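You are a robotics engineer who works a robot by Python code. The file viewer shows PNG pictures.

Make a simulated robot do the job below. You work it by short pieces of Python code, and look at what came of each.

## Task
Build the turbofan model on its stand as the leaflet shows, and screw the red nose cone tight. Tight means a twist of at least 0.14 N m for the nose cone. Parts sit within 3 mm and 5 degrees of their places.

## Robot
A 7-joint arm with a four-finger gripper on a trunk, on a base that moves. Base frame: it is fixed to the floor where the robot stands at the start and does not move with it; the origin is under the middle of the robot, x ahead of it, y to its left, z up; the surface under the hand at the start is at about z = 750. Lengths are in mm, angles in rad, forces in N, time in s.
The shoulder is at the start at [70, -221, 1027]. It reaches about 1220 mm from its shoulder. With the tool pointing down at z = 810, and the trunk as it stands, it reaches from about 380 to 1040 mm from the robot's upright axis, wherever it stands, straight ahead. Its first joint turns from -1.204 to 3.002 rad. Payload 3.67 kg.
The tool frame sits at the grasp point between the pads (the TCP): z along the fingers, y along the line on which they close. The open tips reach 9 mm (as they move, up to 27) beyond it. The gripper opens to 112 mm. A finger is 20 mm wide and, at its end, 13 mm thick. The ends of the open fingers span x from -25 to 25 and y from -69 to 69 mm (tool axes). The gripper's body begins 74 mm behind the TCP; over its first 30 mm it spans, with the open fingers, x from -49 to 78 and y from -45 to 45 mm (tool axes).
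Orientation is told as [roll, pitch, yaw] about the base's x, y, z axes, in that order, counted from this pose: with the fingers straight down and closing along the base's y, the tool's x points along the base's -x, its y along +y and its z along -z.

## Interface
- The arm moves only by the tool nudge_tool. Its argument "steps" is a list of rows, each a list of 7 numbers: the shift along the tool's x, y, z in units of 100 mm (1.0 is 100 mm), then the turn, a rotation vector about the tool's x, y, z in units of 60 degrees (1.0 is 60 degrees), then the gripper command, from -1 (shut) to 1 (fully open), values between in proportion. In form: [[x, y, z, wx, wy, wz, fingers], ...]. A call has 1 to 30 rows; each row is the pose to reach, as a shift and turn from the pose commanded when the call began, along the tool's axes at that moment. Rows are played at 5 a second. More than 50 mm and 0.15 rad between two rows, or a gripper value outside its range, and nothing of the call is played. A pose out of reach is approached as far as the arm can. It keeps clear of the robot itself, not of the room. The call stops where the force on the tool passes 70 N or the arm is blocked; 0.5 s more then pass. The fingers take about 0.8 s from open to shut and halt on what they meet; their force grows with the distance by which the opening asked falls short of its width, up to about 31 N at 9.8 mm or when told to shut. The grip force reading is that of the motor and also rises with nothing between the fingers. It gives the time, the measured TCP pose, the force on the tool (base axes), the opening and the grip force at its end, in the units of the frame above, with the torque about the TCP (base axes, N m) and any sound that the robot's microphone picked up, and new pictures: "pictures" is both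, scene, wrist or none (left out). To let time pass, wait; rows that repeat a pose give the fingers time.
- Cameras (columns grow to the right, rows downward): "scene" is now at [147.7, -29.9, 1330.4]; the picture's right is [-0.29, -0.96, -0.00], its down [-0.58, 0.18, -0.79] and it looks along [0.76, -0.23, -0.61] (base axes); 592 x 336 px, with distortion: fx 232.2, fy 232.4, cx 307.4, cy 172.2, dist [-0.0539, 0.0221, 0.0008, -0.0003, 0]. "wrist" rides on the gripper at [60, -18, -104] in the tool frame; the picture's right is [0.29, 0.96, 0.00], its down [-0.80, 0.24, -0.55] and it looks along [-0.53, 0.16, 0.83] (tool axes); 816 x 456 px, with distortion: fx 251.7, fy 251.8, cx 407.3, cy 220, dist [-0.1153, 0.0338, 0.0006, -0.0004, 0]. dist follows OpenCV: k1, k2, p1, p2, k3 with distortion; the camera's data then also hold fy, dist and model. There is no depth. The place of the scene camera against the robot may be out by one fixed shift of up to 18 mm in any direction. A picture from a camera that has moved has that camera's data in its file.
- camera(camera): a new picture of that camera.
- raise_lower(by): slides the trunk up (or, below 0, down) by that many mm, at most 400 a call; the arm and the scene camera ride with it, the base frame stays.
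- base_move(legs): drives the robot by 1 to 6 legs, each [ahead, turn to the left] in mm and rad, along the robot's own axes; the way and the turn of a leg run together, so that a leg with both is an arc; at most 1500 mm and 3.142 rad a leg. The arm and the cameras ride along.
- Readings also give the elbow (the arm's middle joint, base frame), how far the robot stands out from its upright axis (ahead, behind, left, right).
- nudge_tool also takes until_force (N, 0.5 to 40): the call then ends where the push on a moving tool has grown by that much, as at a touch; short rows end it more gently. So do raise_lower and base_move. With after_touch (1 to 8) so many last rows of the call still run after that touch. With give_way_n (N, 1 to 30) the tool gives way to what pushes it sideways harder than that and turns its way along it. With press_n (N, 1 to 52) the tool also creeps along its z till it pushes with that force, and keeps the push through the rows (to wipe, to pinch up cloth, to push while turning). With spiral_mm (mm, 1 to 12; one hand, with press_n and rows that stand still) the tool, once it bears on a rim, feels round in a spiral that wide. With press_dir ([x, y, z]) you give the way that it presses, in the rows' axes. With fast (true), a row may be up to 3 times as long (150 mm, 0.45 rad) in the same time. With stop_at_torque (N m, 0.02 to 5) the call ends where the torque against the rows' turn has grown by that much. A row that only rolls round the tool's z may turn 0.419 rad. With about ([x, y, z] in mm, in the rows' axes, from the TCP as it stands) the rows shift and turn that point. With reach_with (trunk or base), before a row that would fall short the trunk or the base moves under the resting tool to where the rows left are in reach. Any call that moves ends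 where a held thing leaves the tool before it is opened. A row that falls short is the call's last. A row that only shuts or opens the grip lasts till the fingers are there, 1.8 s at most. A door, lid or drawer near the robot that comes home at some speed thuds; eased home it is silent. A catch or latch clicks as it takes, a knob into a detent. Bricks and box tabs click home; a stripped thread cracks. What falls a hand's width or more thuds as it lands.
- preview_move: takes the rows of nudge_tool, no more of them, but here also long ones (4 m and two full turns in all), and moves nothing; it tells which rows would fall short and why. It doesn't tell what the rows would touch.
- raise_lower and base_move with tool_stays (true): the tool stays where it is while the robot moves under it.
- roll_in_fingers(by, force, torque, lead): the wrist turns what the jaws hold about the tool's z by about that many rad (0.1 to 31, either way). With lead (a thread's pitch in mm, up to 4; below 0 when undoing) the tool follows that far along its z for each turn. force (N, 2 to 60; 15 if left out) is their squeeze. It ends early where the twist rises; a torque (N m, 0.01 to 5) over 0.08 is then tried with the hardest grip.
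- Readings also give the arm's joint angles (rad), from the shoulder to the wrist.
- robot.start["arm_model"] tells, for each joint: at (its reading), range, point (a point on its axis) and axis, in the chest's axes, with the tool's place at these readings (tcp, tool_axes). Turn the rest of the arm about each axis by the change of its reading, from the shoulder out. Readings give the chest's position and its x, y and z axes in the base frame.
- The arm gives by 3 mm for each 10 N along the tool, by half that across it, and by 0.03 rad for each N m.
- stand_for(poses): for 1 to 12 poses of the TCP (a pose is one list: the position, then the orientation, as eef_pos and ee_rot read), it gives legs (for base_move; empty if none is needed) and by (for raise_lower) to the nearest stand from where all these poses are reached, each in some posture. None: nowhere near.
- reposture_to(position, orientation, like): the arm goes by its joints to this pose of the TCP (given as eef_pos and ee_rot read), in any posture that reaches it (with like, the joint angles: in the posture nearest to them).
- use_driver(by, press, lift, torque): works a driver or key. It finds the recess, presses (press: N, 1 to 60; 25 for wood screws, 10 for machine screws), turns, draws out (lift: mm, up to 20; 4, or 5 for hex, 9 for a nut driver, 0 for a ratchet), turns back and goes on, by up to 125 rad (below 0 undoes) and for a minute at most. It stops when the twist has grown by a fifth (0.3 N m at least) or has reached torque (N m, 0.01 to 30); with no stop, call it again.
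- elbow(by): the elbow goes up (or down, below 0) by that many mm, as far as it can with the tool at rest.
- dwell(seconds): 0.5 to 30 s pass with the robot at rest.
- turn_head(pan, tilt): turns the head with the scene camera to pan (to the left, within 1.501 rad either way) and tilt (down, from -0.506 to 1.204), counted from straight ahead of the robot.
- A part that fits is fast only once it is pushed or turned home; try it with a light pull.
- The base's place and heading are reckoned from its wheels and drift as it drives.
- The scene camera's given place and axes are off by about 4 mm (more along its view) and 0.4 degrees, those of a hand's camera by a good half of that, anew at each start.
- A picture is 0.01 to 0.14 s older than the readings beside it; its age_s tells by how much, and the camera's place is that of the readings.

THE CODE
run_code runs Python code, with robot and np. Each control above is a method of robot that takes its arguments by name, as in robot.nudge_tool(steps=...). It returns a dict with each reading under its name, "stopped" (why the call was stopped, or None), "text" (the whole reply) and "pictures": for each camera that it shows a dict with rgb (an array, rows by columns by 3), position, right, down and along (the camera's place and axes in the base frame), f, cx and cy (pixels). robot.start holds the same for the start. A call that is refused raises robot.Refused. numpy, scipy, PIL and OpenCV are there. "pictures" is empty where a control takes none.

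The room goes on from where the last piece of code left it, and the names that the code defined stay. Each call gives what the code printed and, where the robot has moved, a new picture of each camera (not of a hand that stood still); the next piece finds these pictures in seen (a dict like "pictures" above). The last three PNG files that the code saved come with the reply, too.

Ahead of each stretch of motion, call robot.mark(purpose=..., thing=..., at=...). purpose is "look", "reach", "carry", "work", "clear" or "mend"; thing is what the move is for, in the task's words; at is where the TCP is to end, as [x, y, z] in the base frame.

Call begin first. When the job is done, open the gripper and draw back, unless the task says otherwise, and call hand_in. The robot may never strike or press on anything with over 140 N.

Request:
begin()

```text
The code runs in /workdir/runs/start0.
time: 0.0
eef_pos: [520.4, -137.6, 1057.4]
ee_rot: [0.0, 0.001, 0.0]
ft_force: [0.0, -0.5, 0.2]
ft_torque: [-0.01, -0.02, 0.04]
grip_width: 112.0
finger_force: 0.0
joint angles: [2.96, 0.407, 0.482, 2.194, -0.522, -1.033, 0.733]
elbow: [187.7, -409.4, 1500.0]
trunk travel left (down, up): [-475.0, 365.0]
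robot x, y, heading: [-0.3, -0.3, 0.002]
stands out: [588.0, 280.0, 300.0, 501.0]
chest position: [0.6, -0.2, 1027.0]
chest axes: [[1.0, 0.0, -0.0001], [0.0, 1.0, 0.0003], [0.0001, -0.0003, 1.0]]
head pan, tilt: [-0.293, 0.653]
at 0 s; pictures: scene, wrist
```

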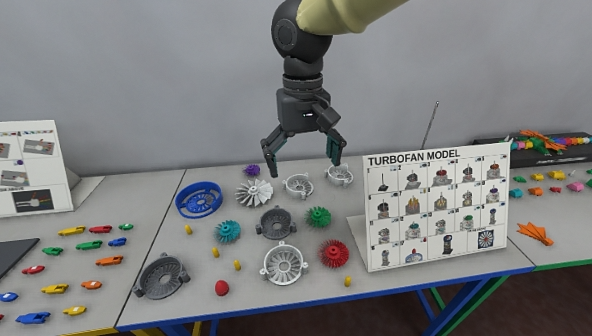

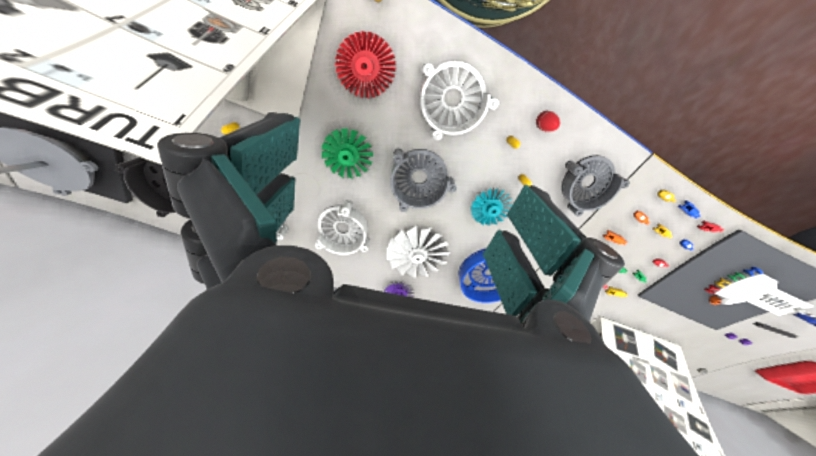

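```python
import cv2, json
from PIL import Image
for k,v in robot.start.items():
    if k!='pictures': print(k, v if k!='text' else '')
P=robot.start['pictures']
for k,v in P.items():
    print(k,{a:b for a,b in v.items() if a!='rgb'})
def up(rgb,box,s,name):
    x0,y0,x1,y1=box
    im=Image.fromarray(rgb[y0:y1,x0:x1]).resize(((x1-x0)*s,(y1-y0)*s),Image.LANCZOS); im.save(name)
up(P['scene']['rgb'],(340,90,530,290),6,'a.png')
up(P['scene']['rgb'],(110,140,380,320),5,'b.png')
up(P['wrist']['rgb'],(0,0,660,330),2,'c.png')
print([m for m in dir(robot) if not m.startswith('_')])
```

```text
stopped None
text 
time 0.0
eef_pos [520.4, -137.6, 1057.4]
ee_rot [0.0, 0.001, 0.0]
ft_force [0.0, -0.5, 0.2]
ft_torque [-0.01, -0.02, 0.04]
grip_width 112.0
finger_force 0.0
joint angles [2.96, 0.407, 0.482, 2.194, -0.522, -1.033, 0.733]
elbow [187.7, -409.4, 1500.0]
trunk travel left (down, up) [-475.0, 365.0]
robot x, y, heading [-0.3, -0.3, 0.002]
stands out [588.0, 280.0, 300.0, 501.0]
chest position [0.6, -0.2, 1027.0]
chest axes [[1.0, 0.0, -0.0001], [0.0, 1.0, 0.0003], [0.0001, -0.0003, 1.0]]
head pan, tilt [-0.293, 0.653]
arm_model {'at': [2.96008, 0.40596, 0.48084, 2.1937, -0.52133, -1.03376, 0.73339], 'range': [[-1.15192, 2.96706], [-0.40143, 2.56563], [-2.56563, 2.56563], [0.03491, 2.51327], [-2.86234, 2.86234], [-2.00713, 2.00713], [-3.00197, 3.00197]], 'point': [[69.9, -135.8, 0.1], [69.9, -221.1, 0.2], [95.8, -282.7, 141.2], [189.2, -410.7, 470.9], [311.5, -325.0, 419.5], [519.8, -137.2, 252.6], [519.8, -137.2, 197.6]], 'axis': [[0.0, -1.0, 0.0003], [0.9836, -0.0001, -0.1805], [0.1658, -0.3945, 0.9038], [-0.3918, 0.8147, 0.4275], [0.6382, 0.5753, -0.5115], [0.6698, -0.7426, 0.0005], [0.0004, -0.0003, -1.0]], 'slides': [False, False, False, False, False, False, False], 'tcp':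 [519.9, -137.3, 31.1], 'tool_axes': [[-1.0, -0.0005, -0.0004], [-0.0005, 1.0, -0.0003], [0.0004, -0.0003, -1.0]]}
scene {'position': array([ 147.7,  -29.9, 1330.4]), 'right': array([-2.883e-01, -9.576e-01, -3.000e-04]), 'down': array([-0.5821,  0.1755, -0.7939]), 'along': array([ 0.7603, -0.2287, -0.608 ]), 'f': 232.2, 'cx': 307.4, 'cy': 172.2, 'fy': 232.4, 'dist': array([-0.0539,  0.0221,  0.0008, -0.0003,  0.    ]), 'model': 'radial', 'age_s': 0.045}
wrist {'position': array([ 459.2, -155.3, 1161.4]), 'right': array([-2.889e-01,  9.574e-01, -2.000e-04]), 'down': array([0.7975, 0.2408, 0.5531]), 'along': array([ 0.5296,  0.1597, -0.8331]), 'f': 251.7, 'cx': 407.3, 'cy': 220.0, 'fy': 251.8, 'dist': array([-0.1153,  0.0338,  0.0006, -0.0004,  0.    ]), 'model': 'radial', 'age_s': 0.03}
['Refused', 'start']
at 0 s; pictures: a.png, b.png, c.png
```

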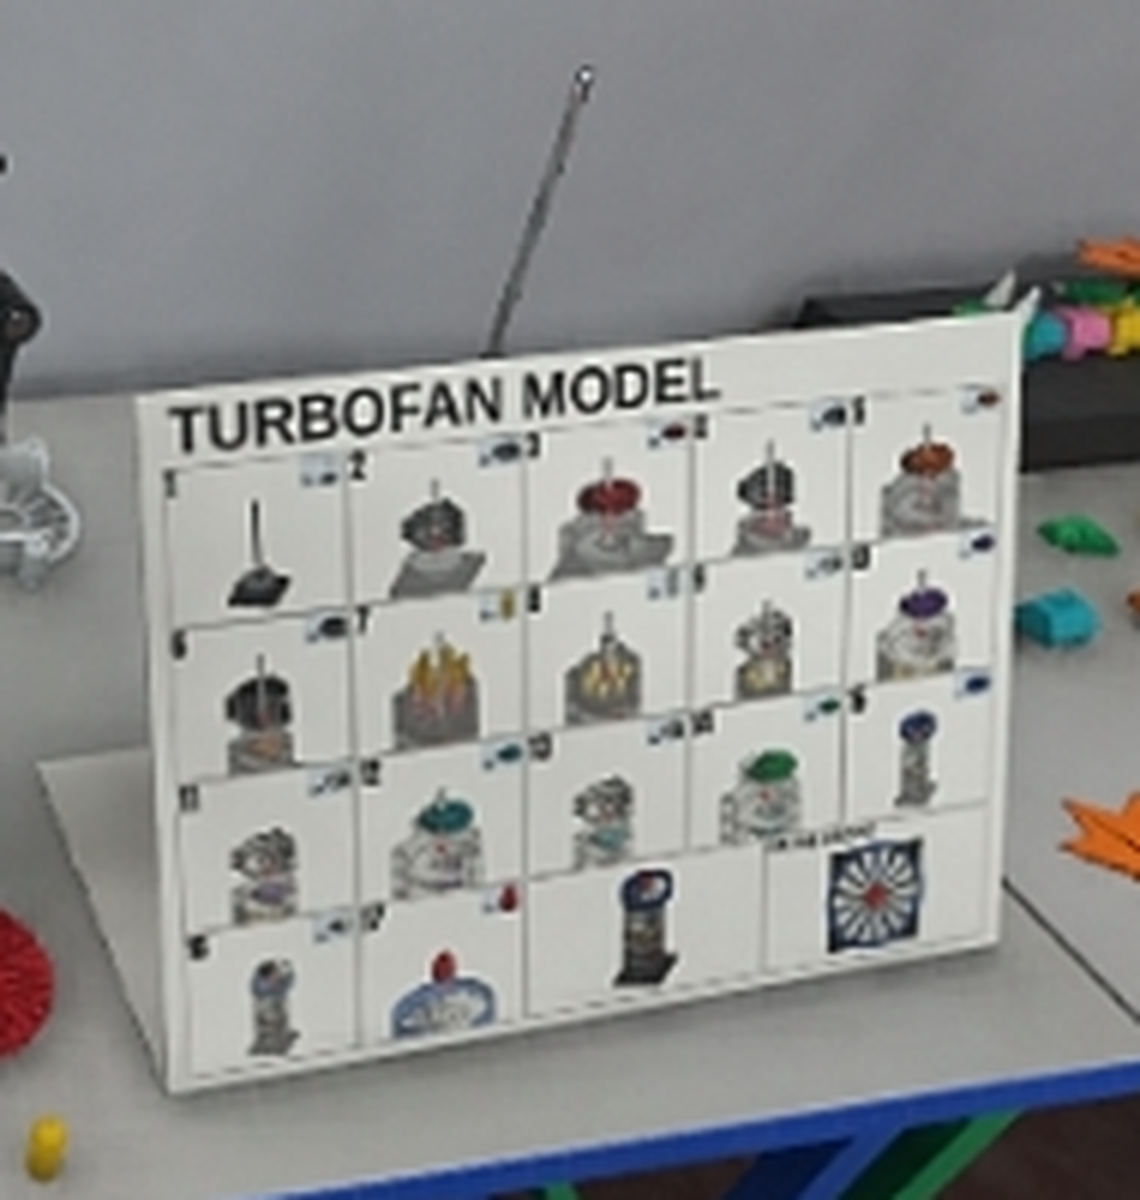

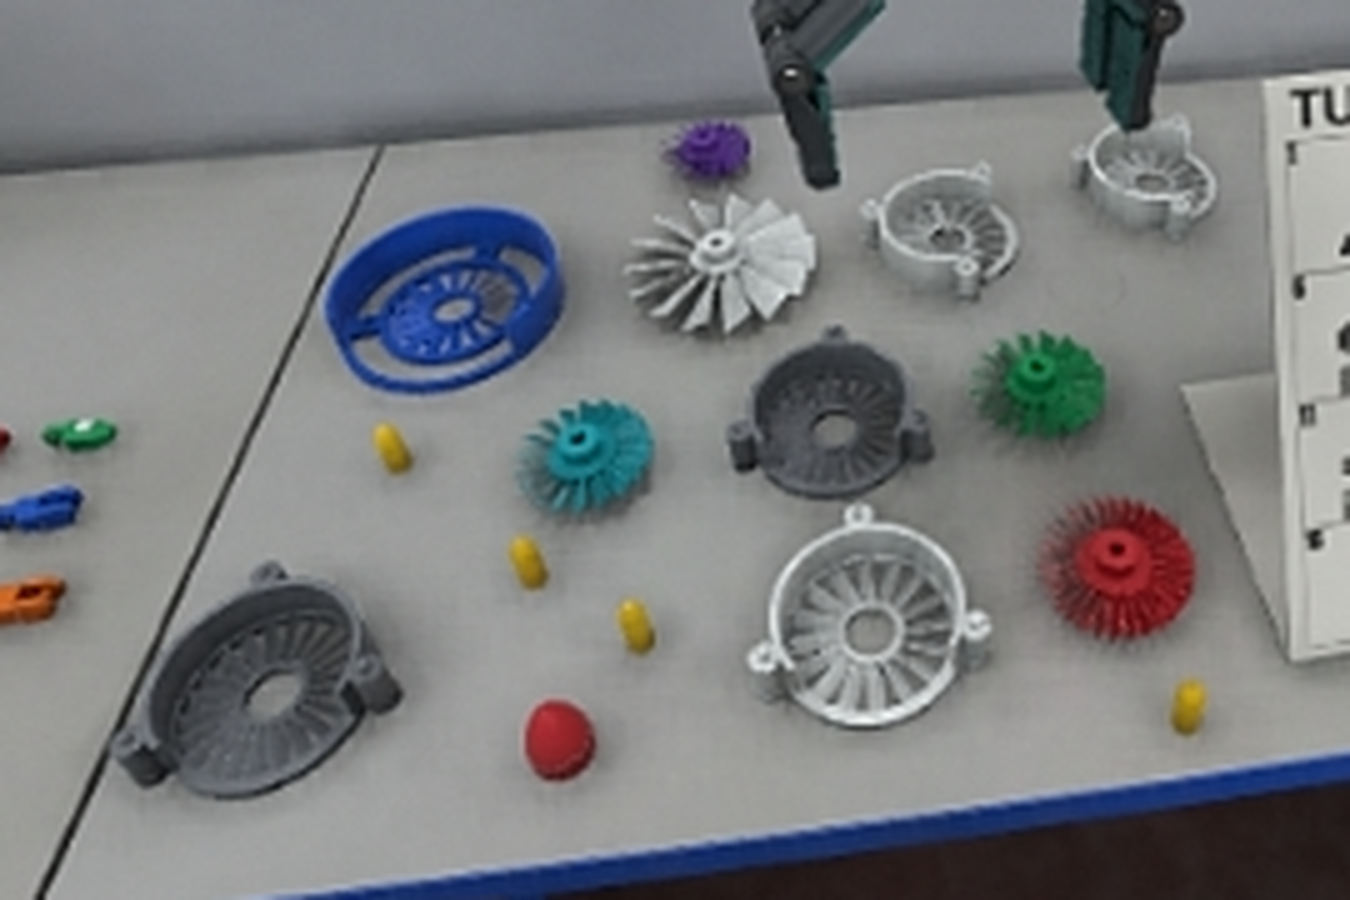

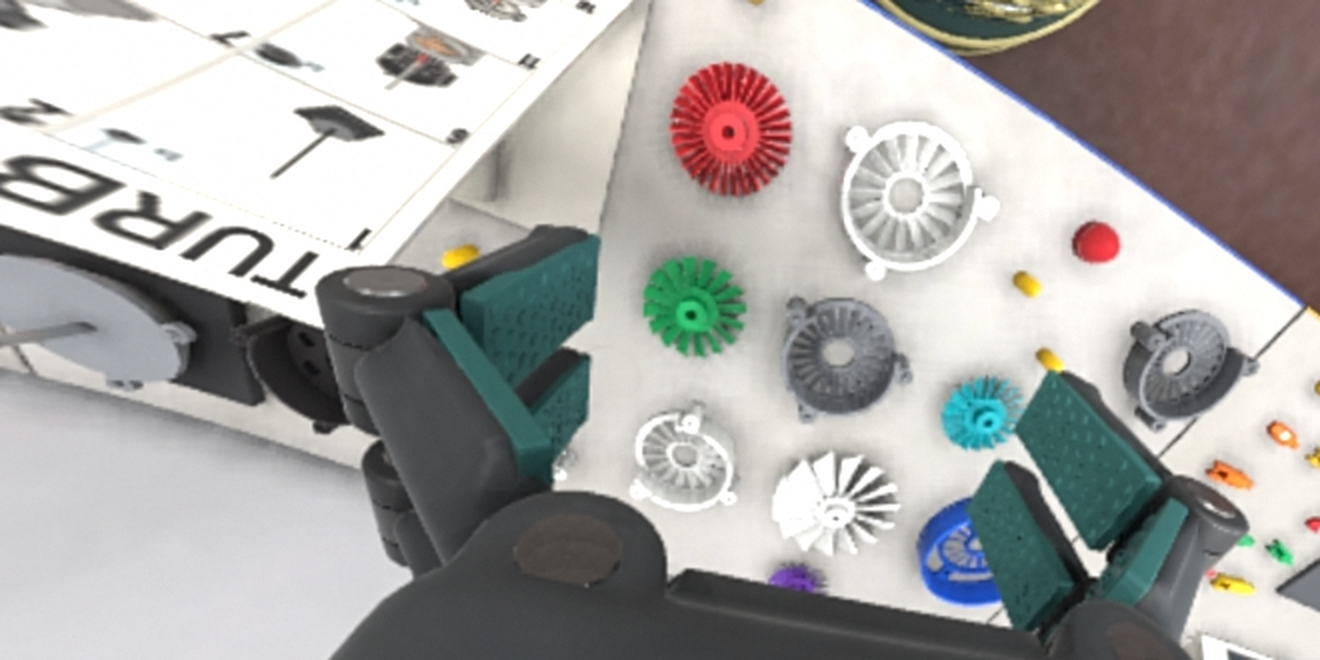

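```python
from scipy.spatial.transform import Rotation as Rot
np.set_printoptions(precision=1,suppress=True,linewidth=160)
def K(c): return np.array([[c['f'],0,c['cx']],[0,c.get('fy',c['f']),c['cy']],[0,0,1.]])
def Rc(c):
    M=np.array([c['right'],c['down'],c['along']],float).T
    u,s,vt=np.linalg.svd(M); return u@vt
def ray(c,uv):
    uv=np.array(uv,float).reshape(-1,1,2)
    n=cv2.undistortPointsIter(uv,K(c),np.array(c['dist'],float),None,None,(3,100,1e-10)).reshape(-1,2)
    d=np.c_[n,np.ones(len(n))]@Rc(c).T
    return d/np.linalg.norm(d,axis=1,keepdims=True)
def onz(c,uv,z):
    d=ray(c,uv); t=(z-c['position'][2])/d[:,2]
    return (c['position']+d*t[:,None]).squeeze()
def proj(c,X):
    X=np.array(X,float).reshape(-1,3); q=(X-c['position'])@Rc(c)
    x=q[:,0]/q[:,2]; y=q[:,1]/q[:,2]; k1,k2,p1,p2,k3=c['dist']; r2=x*x+y*y
    s=1+k1*r2+k2*r2**2+k3*r2**3
    xd=x*s+2*p1*x*y+p2*(r2+2*x*x); yd=y*s+p1*(r2+2*y*y)+2*p2*x*y
    return np.c_[c['f']*xd+c['cx'],c.get('fy',c['f'])*yd+c['cy']].squeeze()
def tri(obs):
    A=np.zeros((3,3));b=np.zeros(3)
    for c,uv in obs:
        d=ray(c,uv)[0];M=np.eye(3)-np.outer(d,d);A+=M;b+=M@c['position']
    X=np.linalg.solve(A,b)
    return X,[np.round(proj(c,X)-uv,1) for c,uv in obs]
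S0=P['scene'];W0=P['wrist']
print('leaflet bottom',onz(S0,[(368,272),(506,247),(346,217)],750))
def sc(x,y): return (110+x/5-.4,140+y/5-.4)
def wr(x,y): return (x/2-.25,y/2-.25)
for n,a,b in [('red',(1117,549),(728,131)),('green',(1037,367),(690,314)),('teal',(578,438),(987,422)),('fan',(716,243),(836,516)),('cone',(558,735),(1096,242)),('whiteL',(872,630),(905,194)),('greyM',(832,430),(838,352)),('greyL',(272,693),(1176,360)),('whiteM',(947,236),(686,456))]:
    print(n,*tri([(S0,sc(*a)),(W0,wr(*b))]))
print('leaf TL',*tri([(S0,(363,156)),(W0,(160,168))]))
for z in (950,1000,1050): print(z,onz(S0,[(363,156),(510,142),(437,102)],z))
def topview(c,z,x0,x1,y0,y1,s):
    xs=np.arange(x1,x0,-1/s);ys=np.arange(y1,y0,-1/s)
    X,Y=np.meshgrid(xs,ys,indexing='ij')
    uv=proj(c,np.c_[X.ravel(),Y.ravel(),np.full(X.size,z)]).astype(np.float32)
    return cv2.remap(c['rgb'],uv[:,0].reshape(X.shape),uv[:,1].reshape(X.shape),cv2.INTER_CUBIC)
Image.fromarray(topview(S0,750,250,1100,-900,400,1)).save('a.png')
Image.fromarray(topview(W0,750,250,1100,-900,400,1)).save('b.png')
```

```text
leaflet bottom [[ 410.3 -276.8  750. ]
 [ 356.3 -706.4  750. ]
 [ 604.7 -300.1  750. ]]
red [ 481.8 -206.1  782.8] [array([ 1.1, -0.1]), array([2. , 1.4])]
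green [ 612.8 -205.6  790.3] [array([1.4, 0.1]), array([2.5, 1.7])]
teal [648.9  73.4 769.7] [array([2. , 1.7]), array([2. , 3.7])]
fan [795.8 -27.4 776.1] [array([1.8, 1.7]), array([1.8, 3.9])]
cone [473.5  90.4 754.4] [array([2.5, 1.4]), array([2.5, 3.7])]
whiteL [488.3 -71.9 753.9] [array([1.9, 0.5]), array([2.4, 2.6])]
greyM [628.6 -78.3 752.3] [array([2.1, 0.9]), array([2.6, 3.1])]
greyL [543.4 238.7 741.4] [array([2.5, 2.1]), array([2.2, 3.9])]
whiteM [ 756.6 -187.6  780.7] [array([1.6, 0.5]), array([2.4, 2.3])]
leaf TL [ 556.4 -292.4 1021.1] [array([-0.3,  0.3]), array([-1.9,  0.3])]
950 [[ 651.5 -354.3  950. ]
 [ 587.2 -875.2  950. ]
 [ 959.9 -896.9  950. ]]
1000 [[ 585.3 -311.6 1000. ]
 [ 529.4 -764.1 1000. ]
 [ 853.1 -783.  1000. ]]
1050 [[ 519.1 -269.  1050. ]
 [ 471.7 -653.  1050. ]
 [ 746.4 -669.  1050. ]]
at 0 s; pictures: a.png, b.png
```

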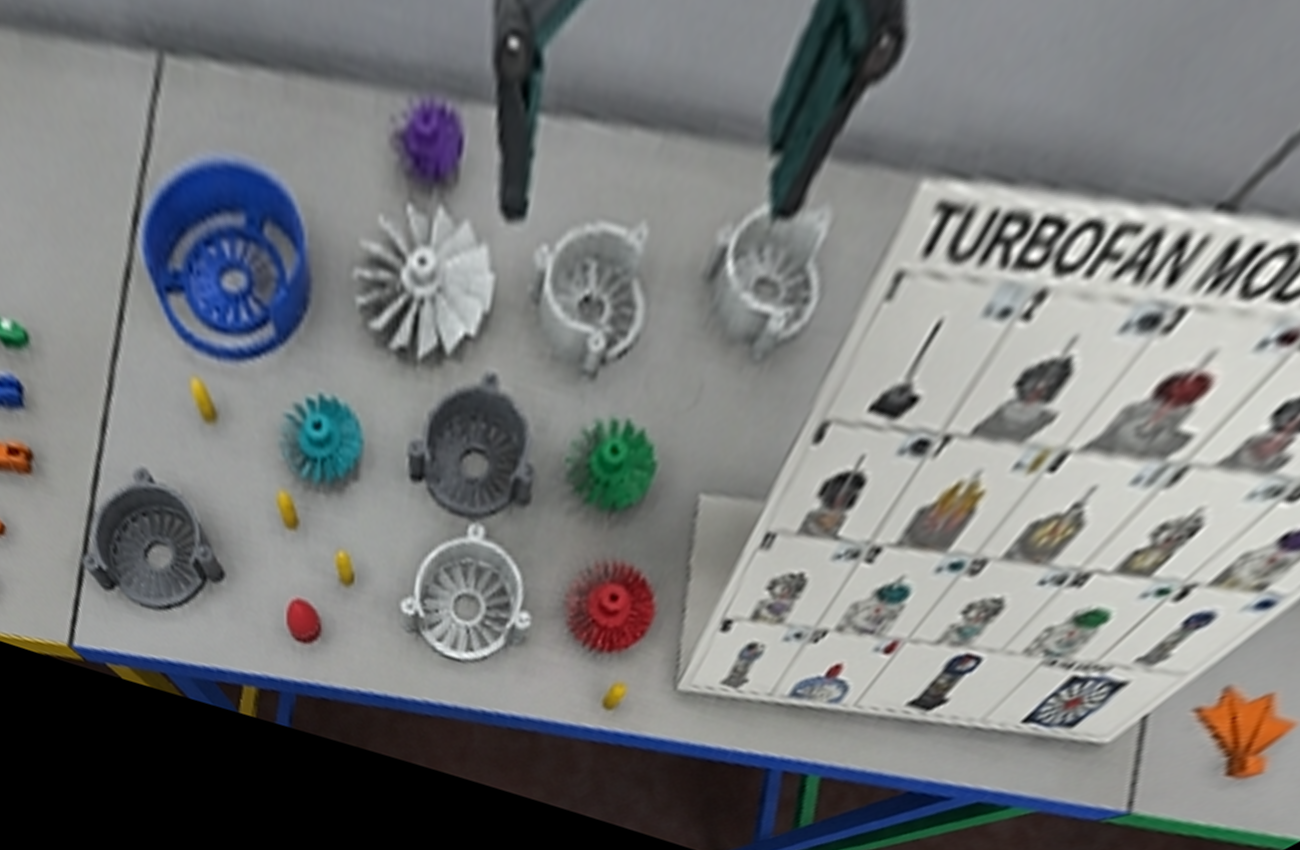

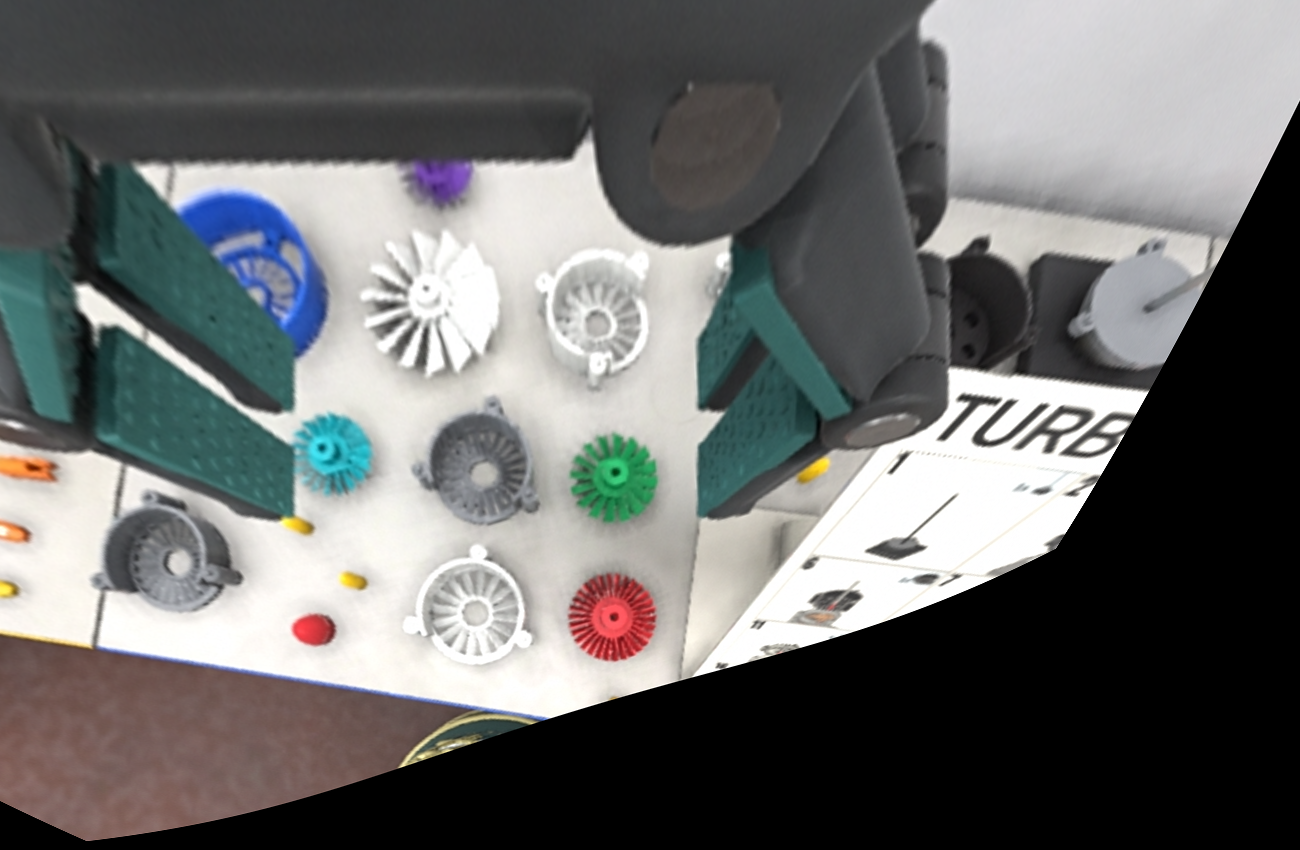

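```python
R0=np.diag([-1.,1,-1])
def Rof(e): return Rot.from_euler('xyz',e).as_matrix()@R0
def eul(R): return Rot.from_matrix(R@R0).as_euler('xyz')
LOG=[]
def rep(r):
    global last
    last=r; LOG.append(r)
    print('t',r['time'],'pos',r['eef_pos'],'rot',r['ee_rot'],'F',r['ft_force'],'T',r['ft_torque'],'w',r['grip_width'],'gf',r['finger_force'],'stop',r['stopped'])
    print('   q',r['joint angles'],'elbow',r['elbow'],'chest z',r['chest position'][2])
    std={'stopped','text','time','eef_pos','ee_rot','ft_force','ft_torque','grip_width','finger_force','joint angles','elbow','trunk travel left (down, up)','robot x, y, heading','stands out','chest position','chest axes','head pan, tilt','pictures'}
    ex={k:v for k,v in r.items() if k not in std}
    if ex: print('   ',ex)
robot.mark(purpose='look',thing='stand and parts behind the leaflet',at=[520,-138,1277])
r=robot.raise_lower(by=220); rep(r); print(r['text'])
S1=robot.camera(camera='scene')['pictures']['scene']; W1=robot.camera(camera='wrist')['pictures']['wrist']
Image.fromarray(topview(S1,750,250,1100,-900,400,1)).save('a.png')
Image.fromarray(topview(W1,750,250,1100,-900,400,1)).save('b.png')
```

```text
t 3.2 pos [518.7, -138.9, 1277.4] rot [0.002, 0.001, 0.0] F [-0.4, 0.5, 0.4] T [-0.01, 0.01, 0.0] w 112.0 gf 0.1 stop None
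   q [2.962, 0.405, 0.482, 2.192, -0.518, -1.037, 0.731] elbow [186.3, -410.5, 1716.9] chest z 1244.6
time: 3.2
eef_pos: [518.7, -138.9, 1277.4]
ee_rot: [0.002, 0.001, 0.0]
ft_force: [-0.4, 0.5, 0.4]
ft_torque: [-0.01, 0.01, 0.0]
grip_width: 112.0
finger_force: 0.1
joint angles: [2.962, 0.405, 0.482, 2.192, -0.518, -1.037, 0.731]
elbow: [186.3, -410.5, 1716.9]
trunk travel left (down, up): [-695.0, 145.0]
robot x, y, heading: [-0.3, -0.3, 0.002]
stands out: [588.0, 280.0, 300.0, 501.0]
chest position: [0.4, -0.8, 1244.6]
chest axes: [[1.0, 0.0, 0.0], [0.0, 1.0, 0.0006], [0.0, -0.0006, 1.0]]
head pan, tilt: [-0.293, 0.653]
at 3 s; pictures: scene, wrist, a.png, b.png
```

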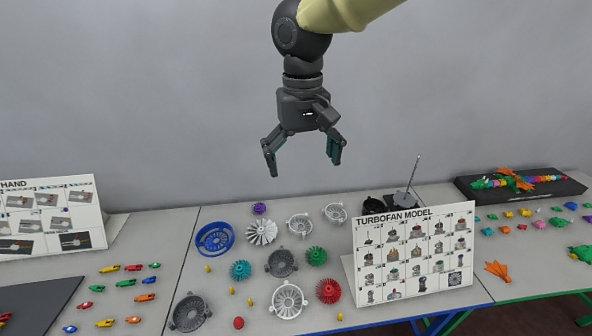

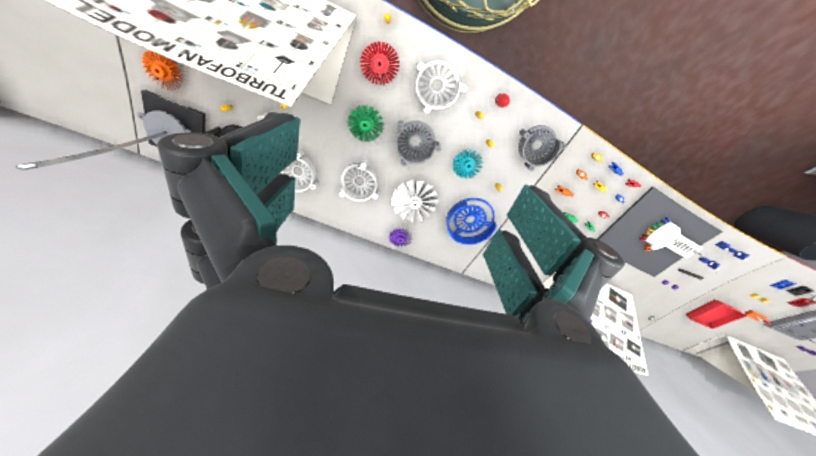

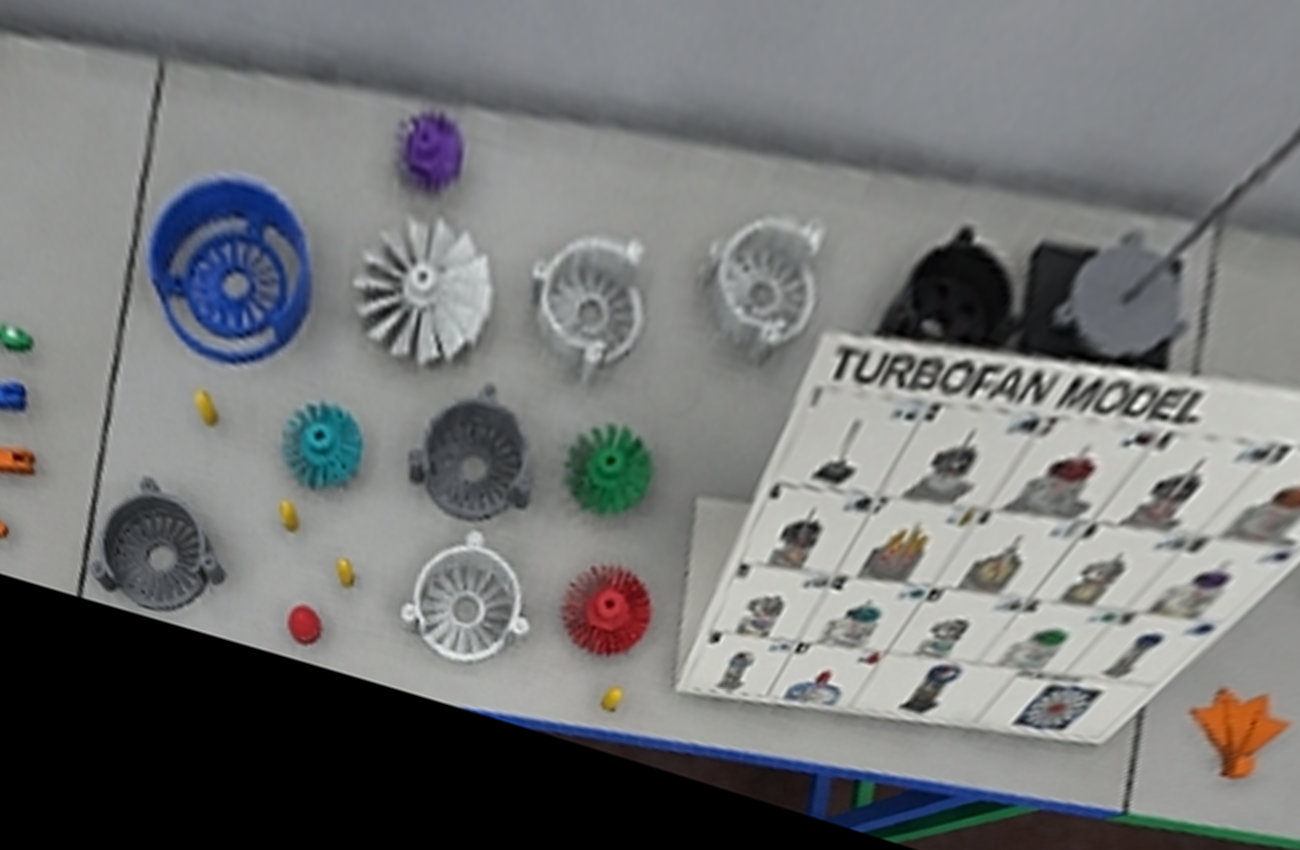

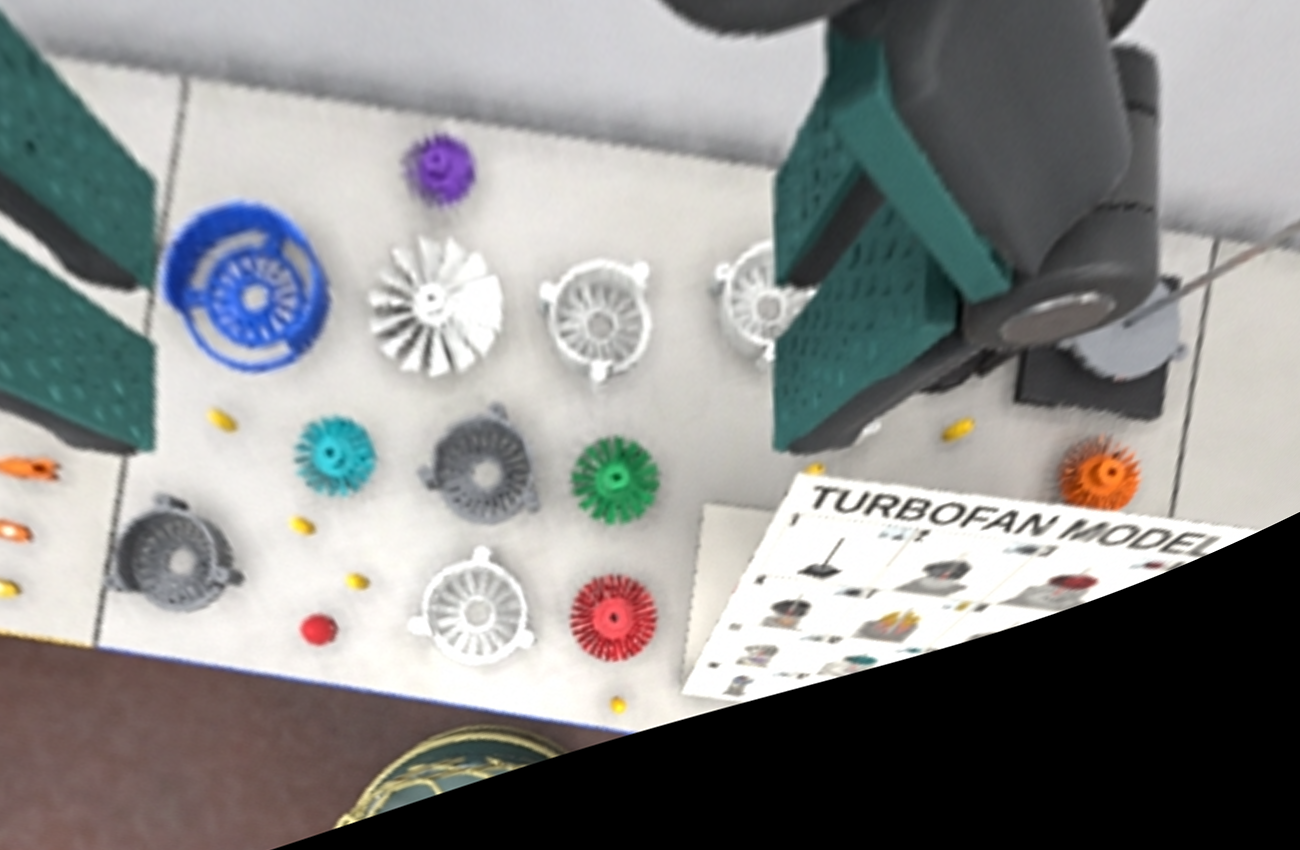

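```python
up(W1['rgb'],(0,20,340,220),4,'a.png')
up(S1['rgb'],(330,140,490,230),8,'b.png')
print('tip',*tri([(S0,(437.3,102)),(S1,(419,156)),(W1,(18,166))]))
print('TL',*tri([(S0,(363,156)),(S1,(352.5,218)),(W1,(291,106))]))
print('TR',*tri([(S0,(510.5,142)),(S1,(475,200.5))]))
print('BL',*tri([(S0,(368,272)),(S1,(357,307.5)),(W1,(355,14))]))
print('BR',*tri([(S0,(506,247)),(S1,(472.5,285))]))
print(onz(S1,[(404.5,199)],790),onz(S1,[(404.5,199)],810))
Rt=Rof(last['ee_rot'])
for k in ('right','down','along'): print(k,np.round(Rt.T@W1[k],4).tolist())
print(np.round(Rt.T@(W1['position']-last['eef_pos']),2).tolist())
```

```text
tip [ 741.3 -664.3 1051.6] [array([-0.2,  0.2]), array([-0.2,  0.3]), array([-4.1,  0.1])]
TL [ 553.2 -291.8 1023.4] [array([0.2, 0.2]), array([-0.1, -0.3]), array([ 0.3, -0.2])]
TR [ 497.5 -704.5 1027.4] [array([-0., -0.]), array([0., 0.])]
BL [ 408.2 -278.1  752.6] [array([1. , 0.1]), array([ 0.6, -0.2]), array([2. , 1.5])]
BR [ 348.2 -681.2  771.7] [array([0.1, 0.1]), array([-0.1, -0.1])]
[ 765.8 -693.5  790. ] [ 749.5 -676.   810. ]
right [0.2873, 0.9579, 0.0025]
down [-0.7966, 0.2404, -0.5545]
along [-0.5317, 0.1573, 0.8321]
[60.3, -16.69, -103.07]
at 3 s; pictures: a.png, b.png
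```

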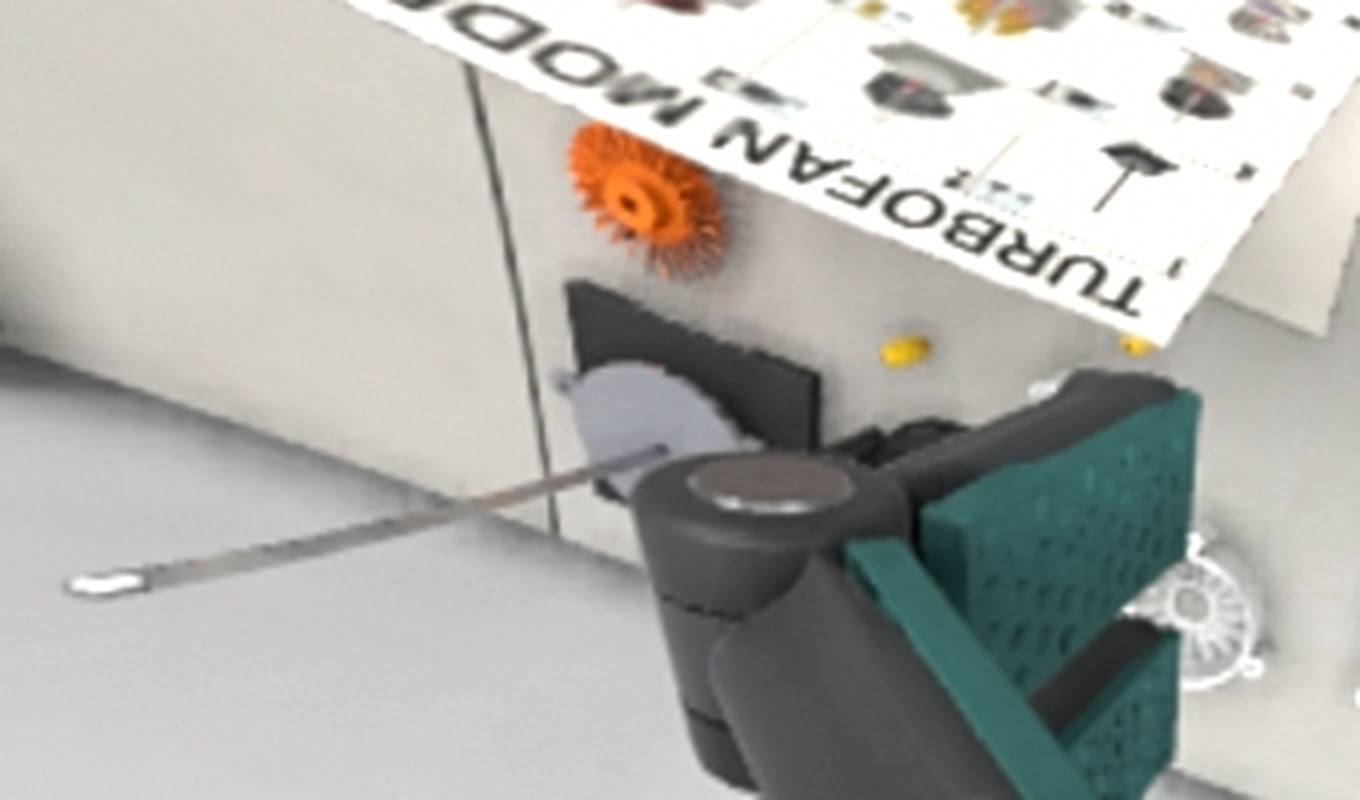

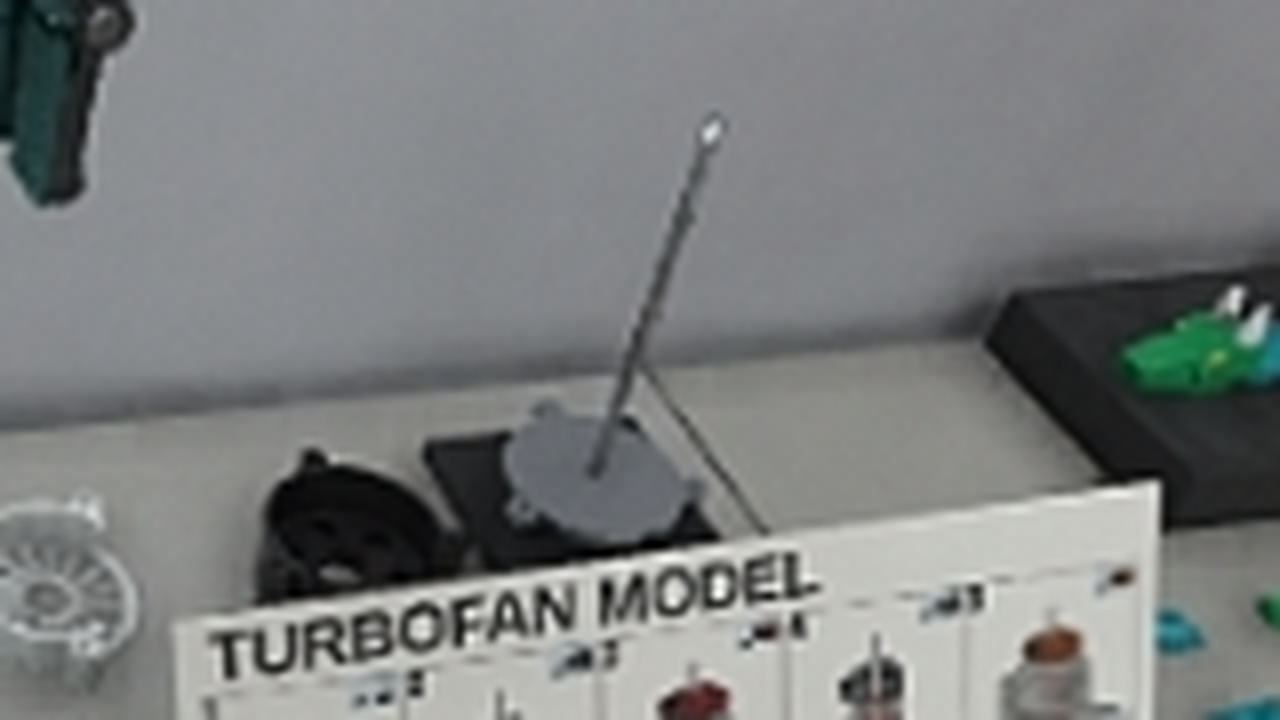

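```python
from scipy.spatial.transform import Slerp
def nrm(v): v=np.array(v,float); return v/np.linalg.norm(v)
# camera in tool
def camtool(c,r):
    Rt=Rof(r['ee_rot']); return Rt.T@Rc(c), Rt.T@(c['position']-np.array(r['eef_pos']))
a0,b0=camtool(W0,robot.start); a1,b1=camtool(W1,last); print(b0,b1, Rot.from_matrix(a0.T@a1).as_rotvec()*1000)
RTC=a0; PTC=(b0+b1)/2
cmd={'p':np.array(last['eef_pos'],float),'R':Rof(last['ee_rot']),'g':1.0}
def sync(r=None):
    r=r or last; cmd['p']=np.array(r['eef_pos'],float); cmd['R']=Rof(r['ee_rot'])
def G(w): return float(np.clip(w/56.-1,-1,1))
def row(p,R,g,base=None):
    b=base or cmd
    return [*(b['R'].T@(np.array(p)-b['p'])/100), *(Rot.from_matrix(b['R'].T@R).as_rotvec()/(np.pi/3)), float(g)]
def dense(wps,blend=40,base=None):
    # wps: list of (p,R,g); returns finely sampled, corner-blended path
    b=base or cmd
    pts=[(b['p'],b['R'],b['g'])]
    for w in wps:
        p,R,g=w[:3]; pts.append((np.array(p,float),pts[-1][1] if R is None else R,pts[-1][2] if g is None else g))
    L=[max(np.linalg.norm(B[0]-A[0]),np.linalg.norm(Rot.from_matrix(A[1].T@B[1]).as_rotvec())*330,1e-3) for A,B in zip(pts,pts[1:])]
    s=np.r_[0,np.cumsum(L)]
    sl=Slerp(s,Rot.from_matrix([q[1] for q in pts])); Pp=np.array([q[0] for q in pts]); gg=np.array([q[2] for q in pts])
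    def at(t):
        t=min(max(t,0),s[-1])
        return np.array([np.interp(t,s,Pp[:,i]) for i in range(3)]),sl([t])[0],np.interp(t,s,gg)
    out=[]
    for t in np.linspace(0,s[-1],max(2,int(s[-1]/1.0)+1)):
        p,R,g=at(t)
        for i in range(1,len(pts)-1):
            bl=wps[i-1][3] if len(wps[i-1])>3 else blend
            d=min(bl,L[i-1]*.5,L[i]*.5)
            if d>0 and abs(t-s[i])<d:
                u=(t-s[i]+d)/(2*d); A=at(s[i]-d);B=at(s[i]);C=at(s[i]+d)
                p=(1-u)**2*A[0]+2*u*(1-u)*B[0]+u*u*C[0]
                R=B[1]*Rot.from_rotvec((1-u)**2*(B[1].inv()*A[1]).as_rotvec()+u*u*(B[1].inv()*C[1]).as_rotvec())
        out.append((p,R.as_matrix(),g))
    return out
def plan(wps,step=44,blend=40,ease=True,base=None):
    D=dense(wps,blend,base)
    ds=[max(np.linalg.norm(B[0]-A[0]),np.linalg.norm(Rot.from_matrix(A[1].T@B[1]).as_rotvec())*330,1e-6) for A,B in zip(D,D[1:])]
    s=np.r_[0,np.cumsum(ds)]; T=s[-1]
    if ease and T>2*step:
        n=int(np.ceil(T/step+1.3)); w=np.ones(n); w[0]=.55; w[-1]=.35; w[-2]=min(w[-2],.8)
    else:
        n=max(1,int(np.ceil(T/step))); w=np.ones(n)
    ts=np.cumsum(w)/w.sum()*T
    out=[D[min(len(D)-1,int(np.argmin(abs(s-t))))] for t in ts]; out[-1]=D[-1]
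    return out
def play(poses,pictures='none',**kw):
    r=None
    chunks=[poses[i:i+30] for i in range(0,len(poses),30)]
    for j,ch in enumerate(chunks):
        k=dict(kw)
        if j==len(chunks)-1 and pictures!='none': k['pictures']=pictures
        r=robot.nudge_tool(steps=[row(*q) for q in ch],**k); rep(r)
        cmd['g']=ch[-1][2]
        if r['stopped'] or 'press_n' in kw or 'give_way_n' in kw: sync(r); 
        else: cmd['p'],cmd['R']=np.array(ch[-1][0]),ch[-1][1]
        if r['stopped']: print(r['text']); break
    return r
def go(wps,step=44,blend=40,ease=True,**kw): return play(plan(wps,step,blend,ease),**kw)
def prev(wps):
    r=robot.preview_move(steps=[row(w[0],w[1],0) for w in wps]); print(r['text']); return r
def shot(n='wrist'):
    r=robot.camera(camera=n); c=r['pictures'][n]; c['tp']=np.array(r.get('eef_pos',last['eef_pos']),float); c['tR']=Rof(r.get('ee_rot',last['ee_rot'])); return c
LBL=np.array([408.,-278,752]);LU=nrm([-54,-416,0]);LV=nrm([145,-17,271]);LV=nrm(LV-LU*(LV@LU));LN=np.cross(LU,LV)
def leafpose(u,v,d,tilt):
    cp=LBL+LU*u+LV*v+LN*d
    al=-LN*np.cos(tilt)+LV*np.sin(tilt); rt=-LU; dn=np.cross(al,rt)
    R=np.array([rt,dn,al]).T@RTC.T
    p=cp-R@PTC
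    print(p,eul(R).round(2).tolist(),'tip gap',(p+R[:,2]*27-LBL)@LN,'wrist',p-R[:,2]*222)
    return p,R
A1=leafpose(200,225,185,.2);A2=leafpose(200,105,185,.2)
prev([A1,A2])
```

```text
[  61.3  -17.7 -103.9] [  60.3  -16.7 -103.1] [-0.7 -2.6  0.3]
[ 440.1 -484.9  998.2] [0.23, -0.65, -0.5] tip gap 40.29975441203469 wrist [ 300.  -466.8 1169.4]
[ 383.6 -477.6  892.5] [0.23, -0.65, -0.5] tip gap 40.29975441203471 wrist [ 243.5 -459.5 1063.8]
would fall short: row 1, 2 (row 1: joint 1, 4 at its end (1 is at the shoulder); short by 262.0 mm and 0.471 rad; the last pose is in reach with the trunk moved by 100.0 mm; with reach_with the robot looks for a place from which the rows are in reach)
at 3 s; pictures: scene, wrist
```

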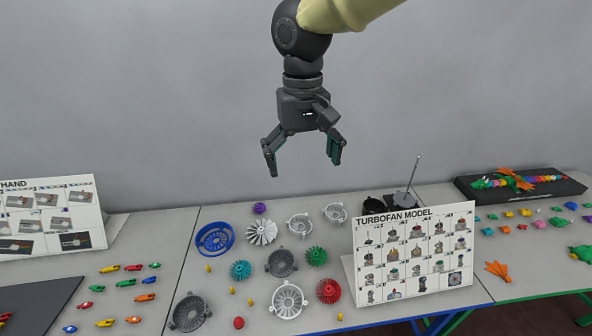

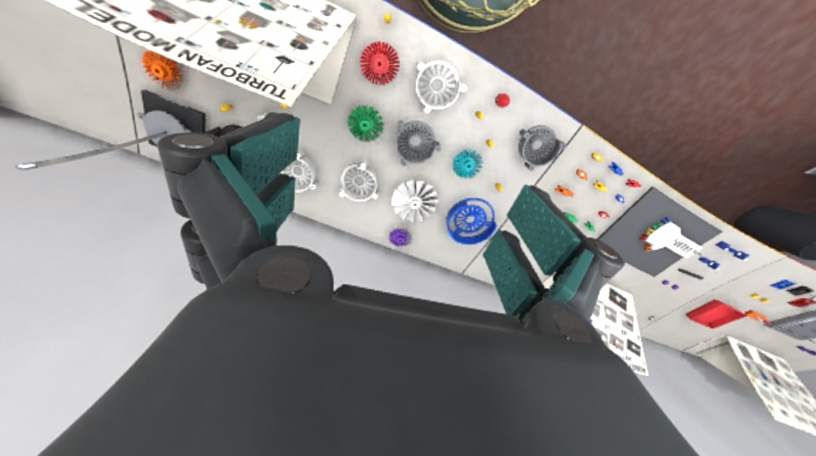

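```python
AM=robot.start['arm_model']; Q0=np.array(AM['at']); QL=np.array(AM['range']); AP=np.array(AM['point']); AX=np.array([nrm(a) for a in AM['axis']])
def fk(q,chest=None):
    ch=np.array(last['chest position']) if chest is None else np.array(chest)
    R=np.eye(3);t=np.zeros(3);pts=[];axs=[]
    for i in range(7):
        pts.append(R@AP[i]+t+ch);axs.append(R@AX[i])
        Ri=Rot.from_rotvec(AX[i]*(q[i]-Q0[i])).as_matrix(); ti=AP[i]-Ri@AP[i]
        t=R@ti+t;R=R@Ri
    return R@np.array(AM['tcp'])+t+ch,R@np.array(AM['tool_axes']).T,np.array(pts),np.array(axs)
def ik(p,R,q,chest=None,n=200):
    q=np.array(q,float)
    for it in range(n):
        a,Ra,pts,ax=fk(q,chest)
        e=np.r_[(p-a)/300,Rot.from_matrix(R@Ra.T).as_rotvec()]
        if np.linalg.norm(e)<1e-3: break
        J=np.r_[np.cross(ax,a-pts).T/300,ax.T]
        free=np.ones(7)
        for k in range(3):
            Jf=J*free; dq=Jf.T@np.linalg.solve(Jf@Jf.T+1e-3*np.eye(6),e)
            bad=((q>=QL[:,1]-1e-6)&(dq>0))|((q<=QL[:,0]+1e-6)&(dq<0))
            if not bad.any(): break
            free[bad]=0
        dq*=min(1,.2/abs(dq).max()); q=np.clip(q+dq,QL[:,0],QL[:,1])
    return q,np.linalg.norm(e)*300,pts
print(fk(last['joint angles'])[0],last['eef_pos'])
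print('upper',np.linalg.norm(AP[3]-AP[1]),'fore',np.linalg.norm(AP[5]-AP[3]))
for q4 in (2.513,2.19,1,0.3,0.035):
    q=Q0.copy();q[3]=q4;pts=fk(q)[2];print(q4,np.linalg.norm(pts[5]-pts[1]))
print(np.round(Rc(S1),4), S1['position'], S0['position'])
print(LOG[-1]['eef_pos'], robot.camera(camera='wrist').keys())
```

```text
[ 520.  -137.5 1277.3] [518.7, -138.9, 1277.4]
upper 521.2860443173211 fore 481.40783126160295
2.513 380.55228725287003
2.19 524.2198788499871
1 912.8373190324121
0.3 999.7319528784383
0.035 1001.149272445105
[[-0.3 -0.6  0.8]
 [-1.   0.2 -0.2]
 [-0.  -0.8 -0.6]] [ 147.6  -30.3 1548.5] [ 147.7  -29.9 1330.4]
[518.7, -138.9, 1277.4] dict_keys(['stopped', 'text', 'taken', 'pictures'])
at 3 s; pictures: none, as the robot has not moved
```

```python
def leafpose(u,v,d,tilt,roll=0,pan=0):
    cp=LBL+LU*u+LV*v+LN*d
    al=-LN*np.cos(tilt)+LV*np.sin(tilt); rt=-LU; dn=np.cross(al,rt)
    R=np.array([rt,dn,al]).T@Rot.from_rotvec([0,pan,0]).as_matrix()@Rot.from_rotvec([0,0,roll]).as_matrix()@RTC.T
    p=cp-R@PTC; w=p-R[:,2]*222
    print(p,eul(R).round(2).tolist(),'tip gap',round((p+R[:,2]*27-LBL)@LN),'wrist',w,round(np.linalg.norm(w-fk(Q0)[2][1])))
    return p,R
for tilt,pan in ((0,0),(0,.15),(-.1,.15)):
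    A1=leafpose(215,255,190,tilt,0,pan);A2=leafpose(215,135,190,tilt,0,pan)
    mid=(np.array([520,-330,1170.]),Slerp([0,1],Rot.from_matrix([cmd['R'],A1[1]]))(.5).as_matrix())
    prev([mid,A1,A2])
```

```text
[ 437.8 -499.7 1005. ] [0.15, -0.47, -0.46] tip gap 46 wrist [ 334.3 -486.4 1200.9] 376
[ 381.4 -492.4  899.3] [0.15, -0.47, -0.46] tip gap 46 wrist [ 277.8 -479.1 1095.2] 363
would fall short: row 2, 3 (row 2: joint 4 at its end (1 is at the shoulder); short by 104.0 mm and 0.14 rad; the last pose is in reach with the trunk moved by 50.0 mm; with reach_with the robot looks for a place from which the rows are in reach)
[ 439.1 -481.6 1005.5] [0.23, -0.45, -0.36] tip gap 48 wrist [ 333.8 -495.9 1200.5] 383
[ 382.6 -474.3  899.9] [0.23, -0.45, -0.36] tip gap 48 wrist [ 277.4 -488.6 1094.8] 369
would fall short: row 3 (row 3: joint 4 at its end (1 is at the shoulder); short by 100.0 mm and 0.0 rad; the last pose is in reach with the trunk moved by 50.0 mm; with reach_with the robot looks for a place from which the rows are in reach)
[ 432.5 -480.8  995.5] [0.21, -0.35, -0.35] tip gap 50 wrist [ 347.1 -497.6 1199.7] 393
[ 376.1 -473.5  889.9] [0.21, -0.35, -0.35] tip gap 50 wrist [ 290.6 -490.3 1094.1] 379
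every row is in reach
at 3 s; pictures: scene, wrist
```

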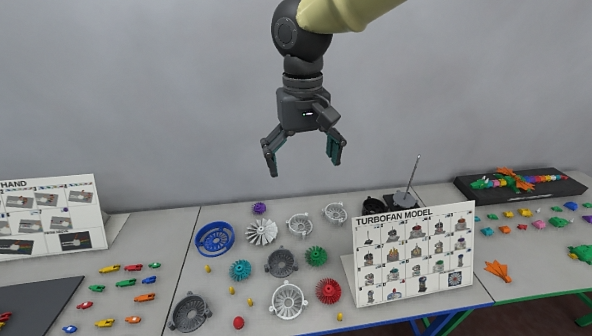

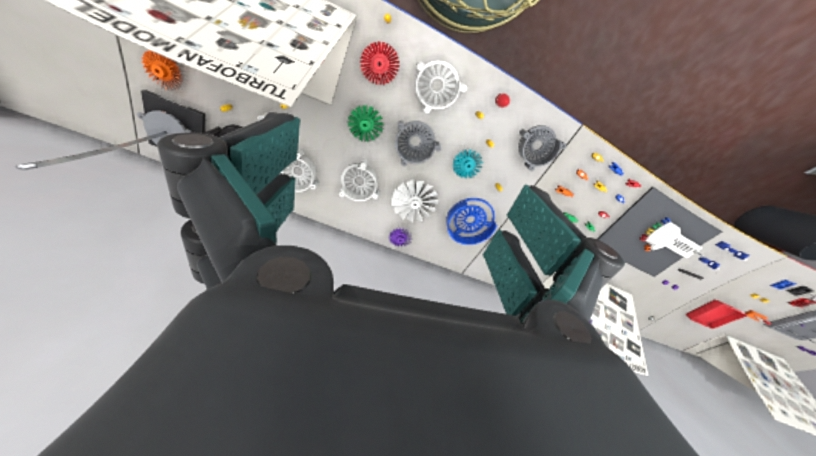

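```python
B=(np.array([690,-610,1115.]),Rof([0,0,-.8]),1)
prev([B])
robot.mark(purpose='look',thing='stand and parts behind the leaflet',at=B[0].tolist())
r=go([((620,-420,1200),Rof([0,0,-.45]),1,120),B],pictures='wrist')
W2=shot();S2=shot('scene')
print(camtool(W2,last)[1], W2['position'], r['pictures']['wrist']['position'])
up(W2['rgb'],(200,0,620,300),3,'a.png')
```

```text
every row is in reach
t 7.1 pos [692.1, -608.3, 1115.9] rot [-0.003, -0.004, -0.801] F [-1.1, 0.7, -0.6] T [-0.01, -0.03, 0.0] w 112.0 gf 0.0 stop None
   q [2.653, 1.005, 0.209, 1.639, -1.079, -1.227, 0.983] elbow [236.3, -654.6, 1483.5] chest z 1247.4
    {"joints allow a turn about the tool's z of": [3.491, -4.014]}
[  60.9  -17.5 -103.5] [ 637.1 -576.2 1219.2] [ 637.1 -576.2 1219.2]
at 7 s; pictures: scene, wrist, a.png
```

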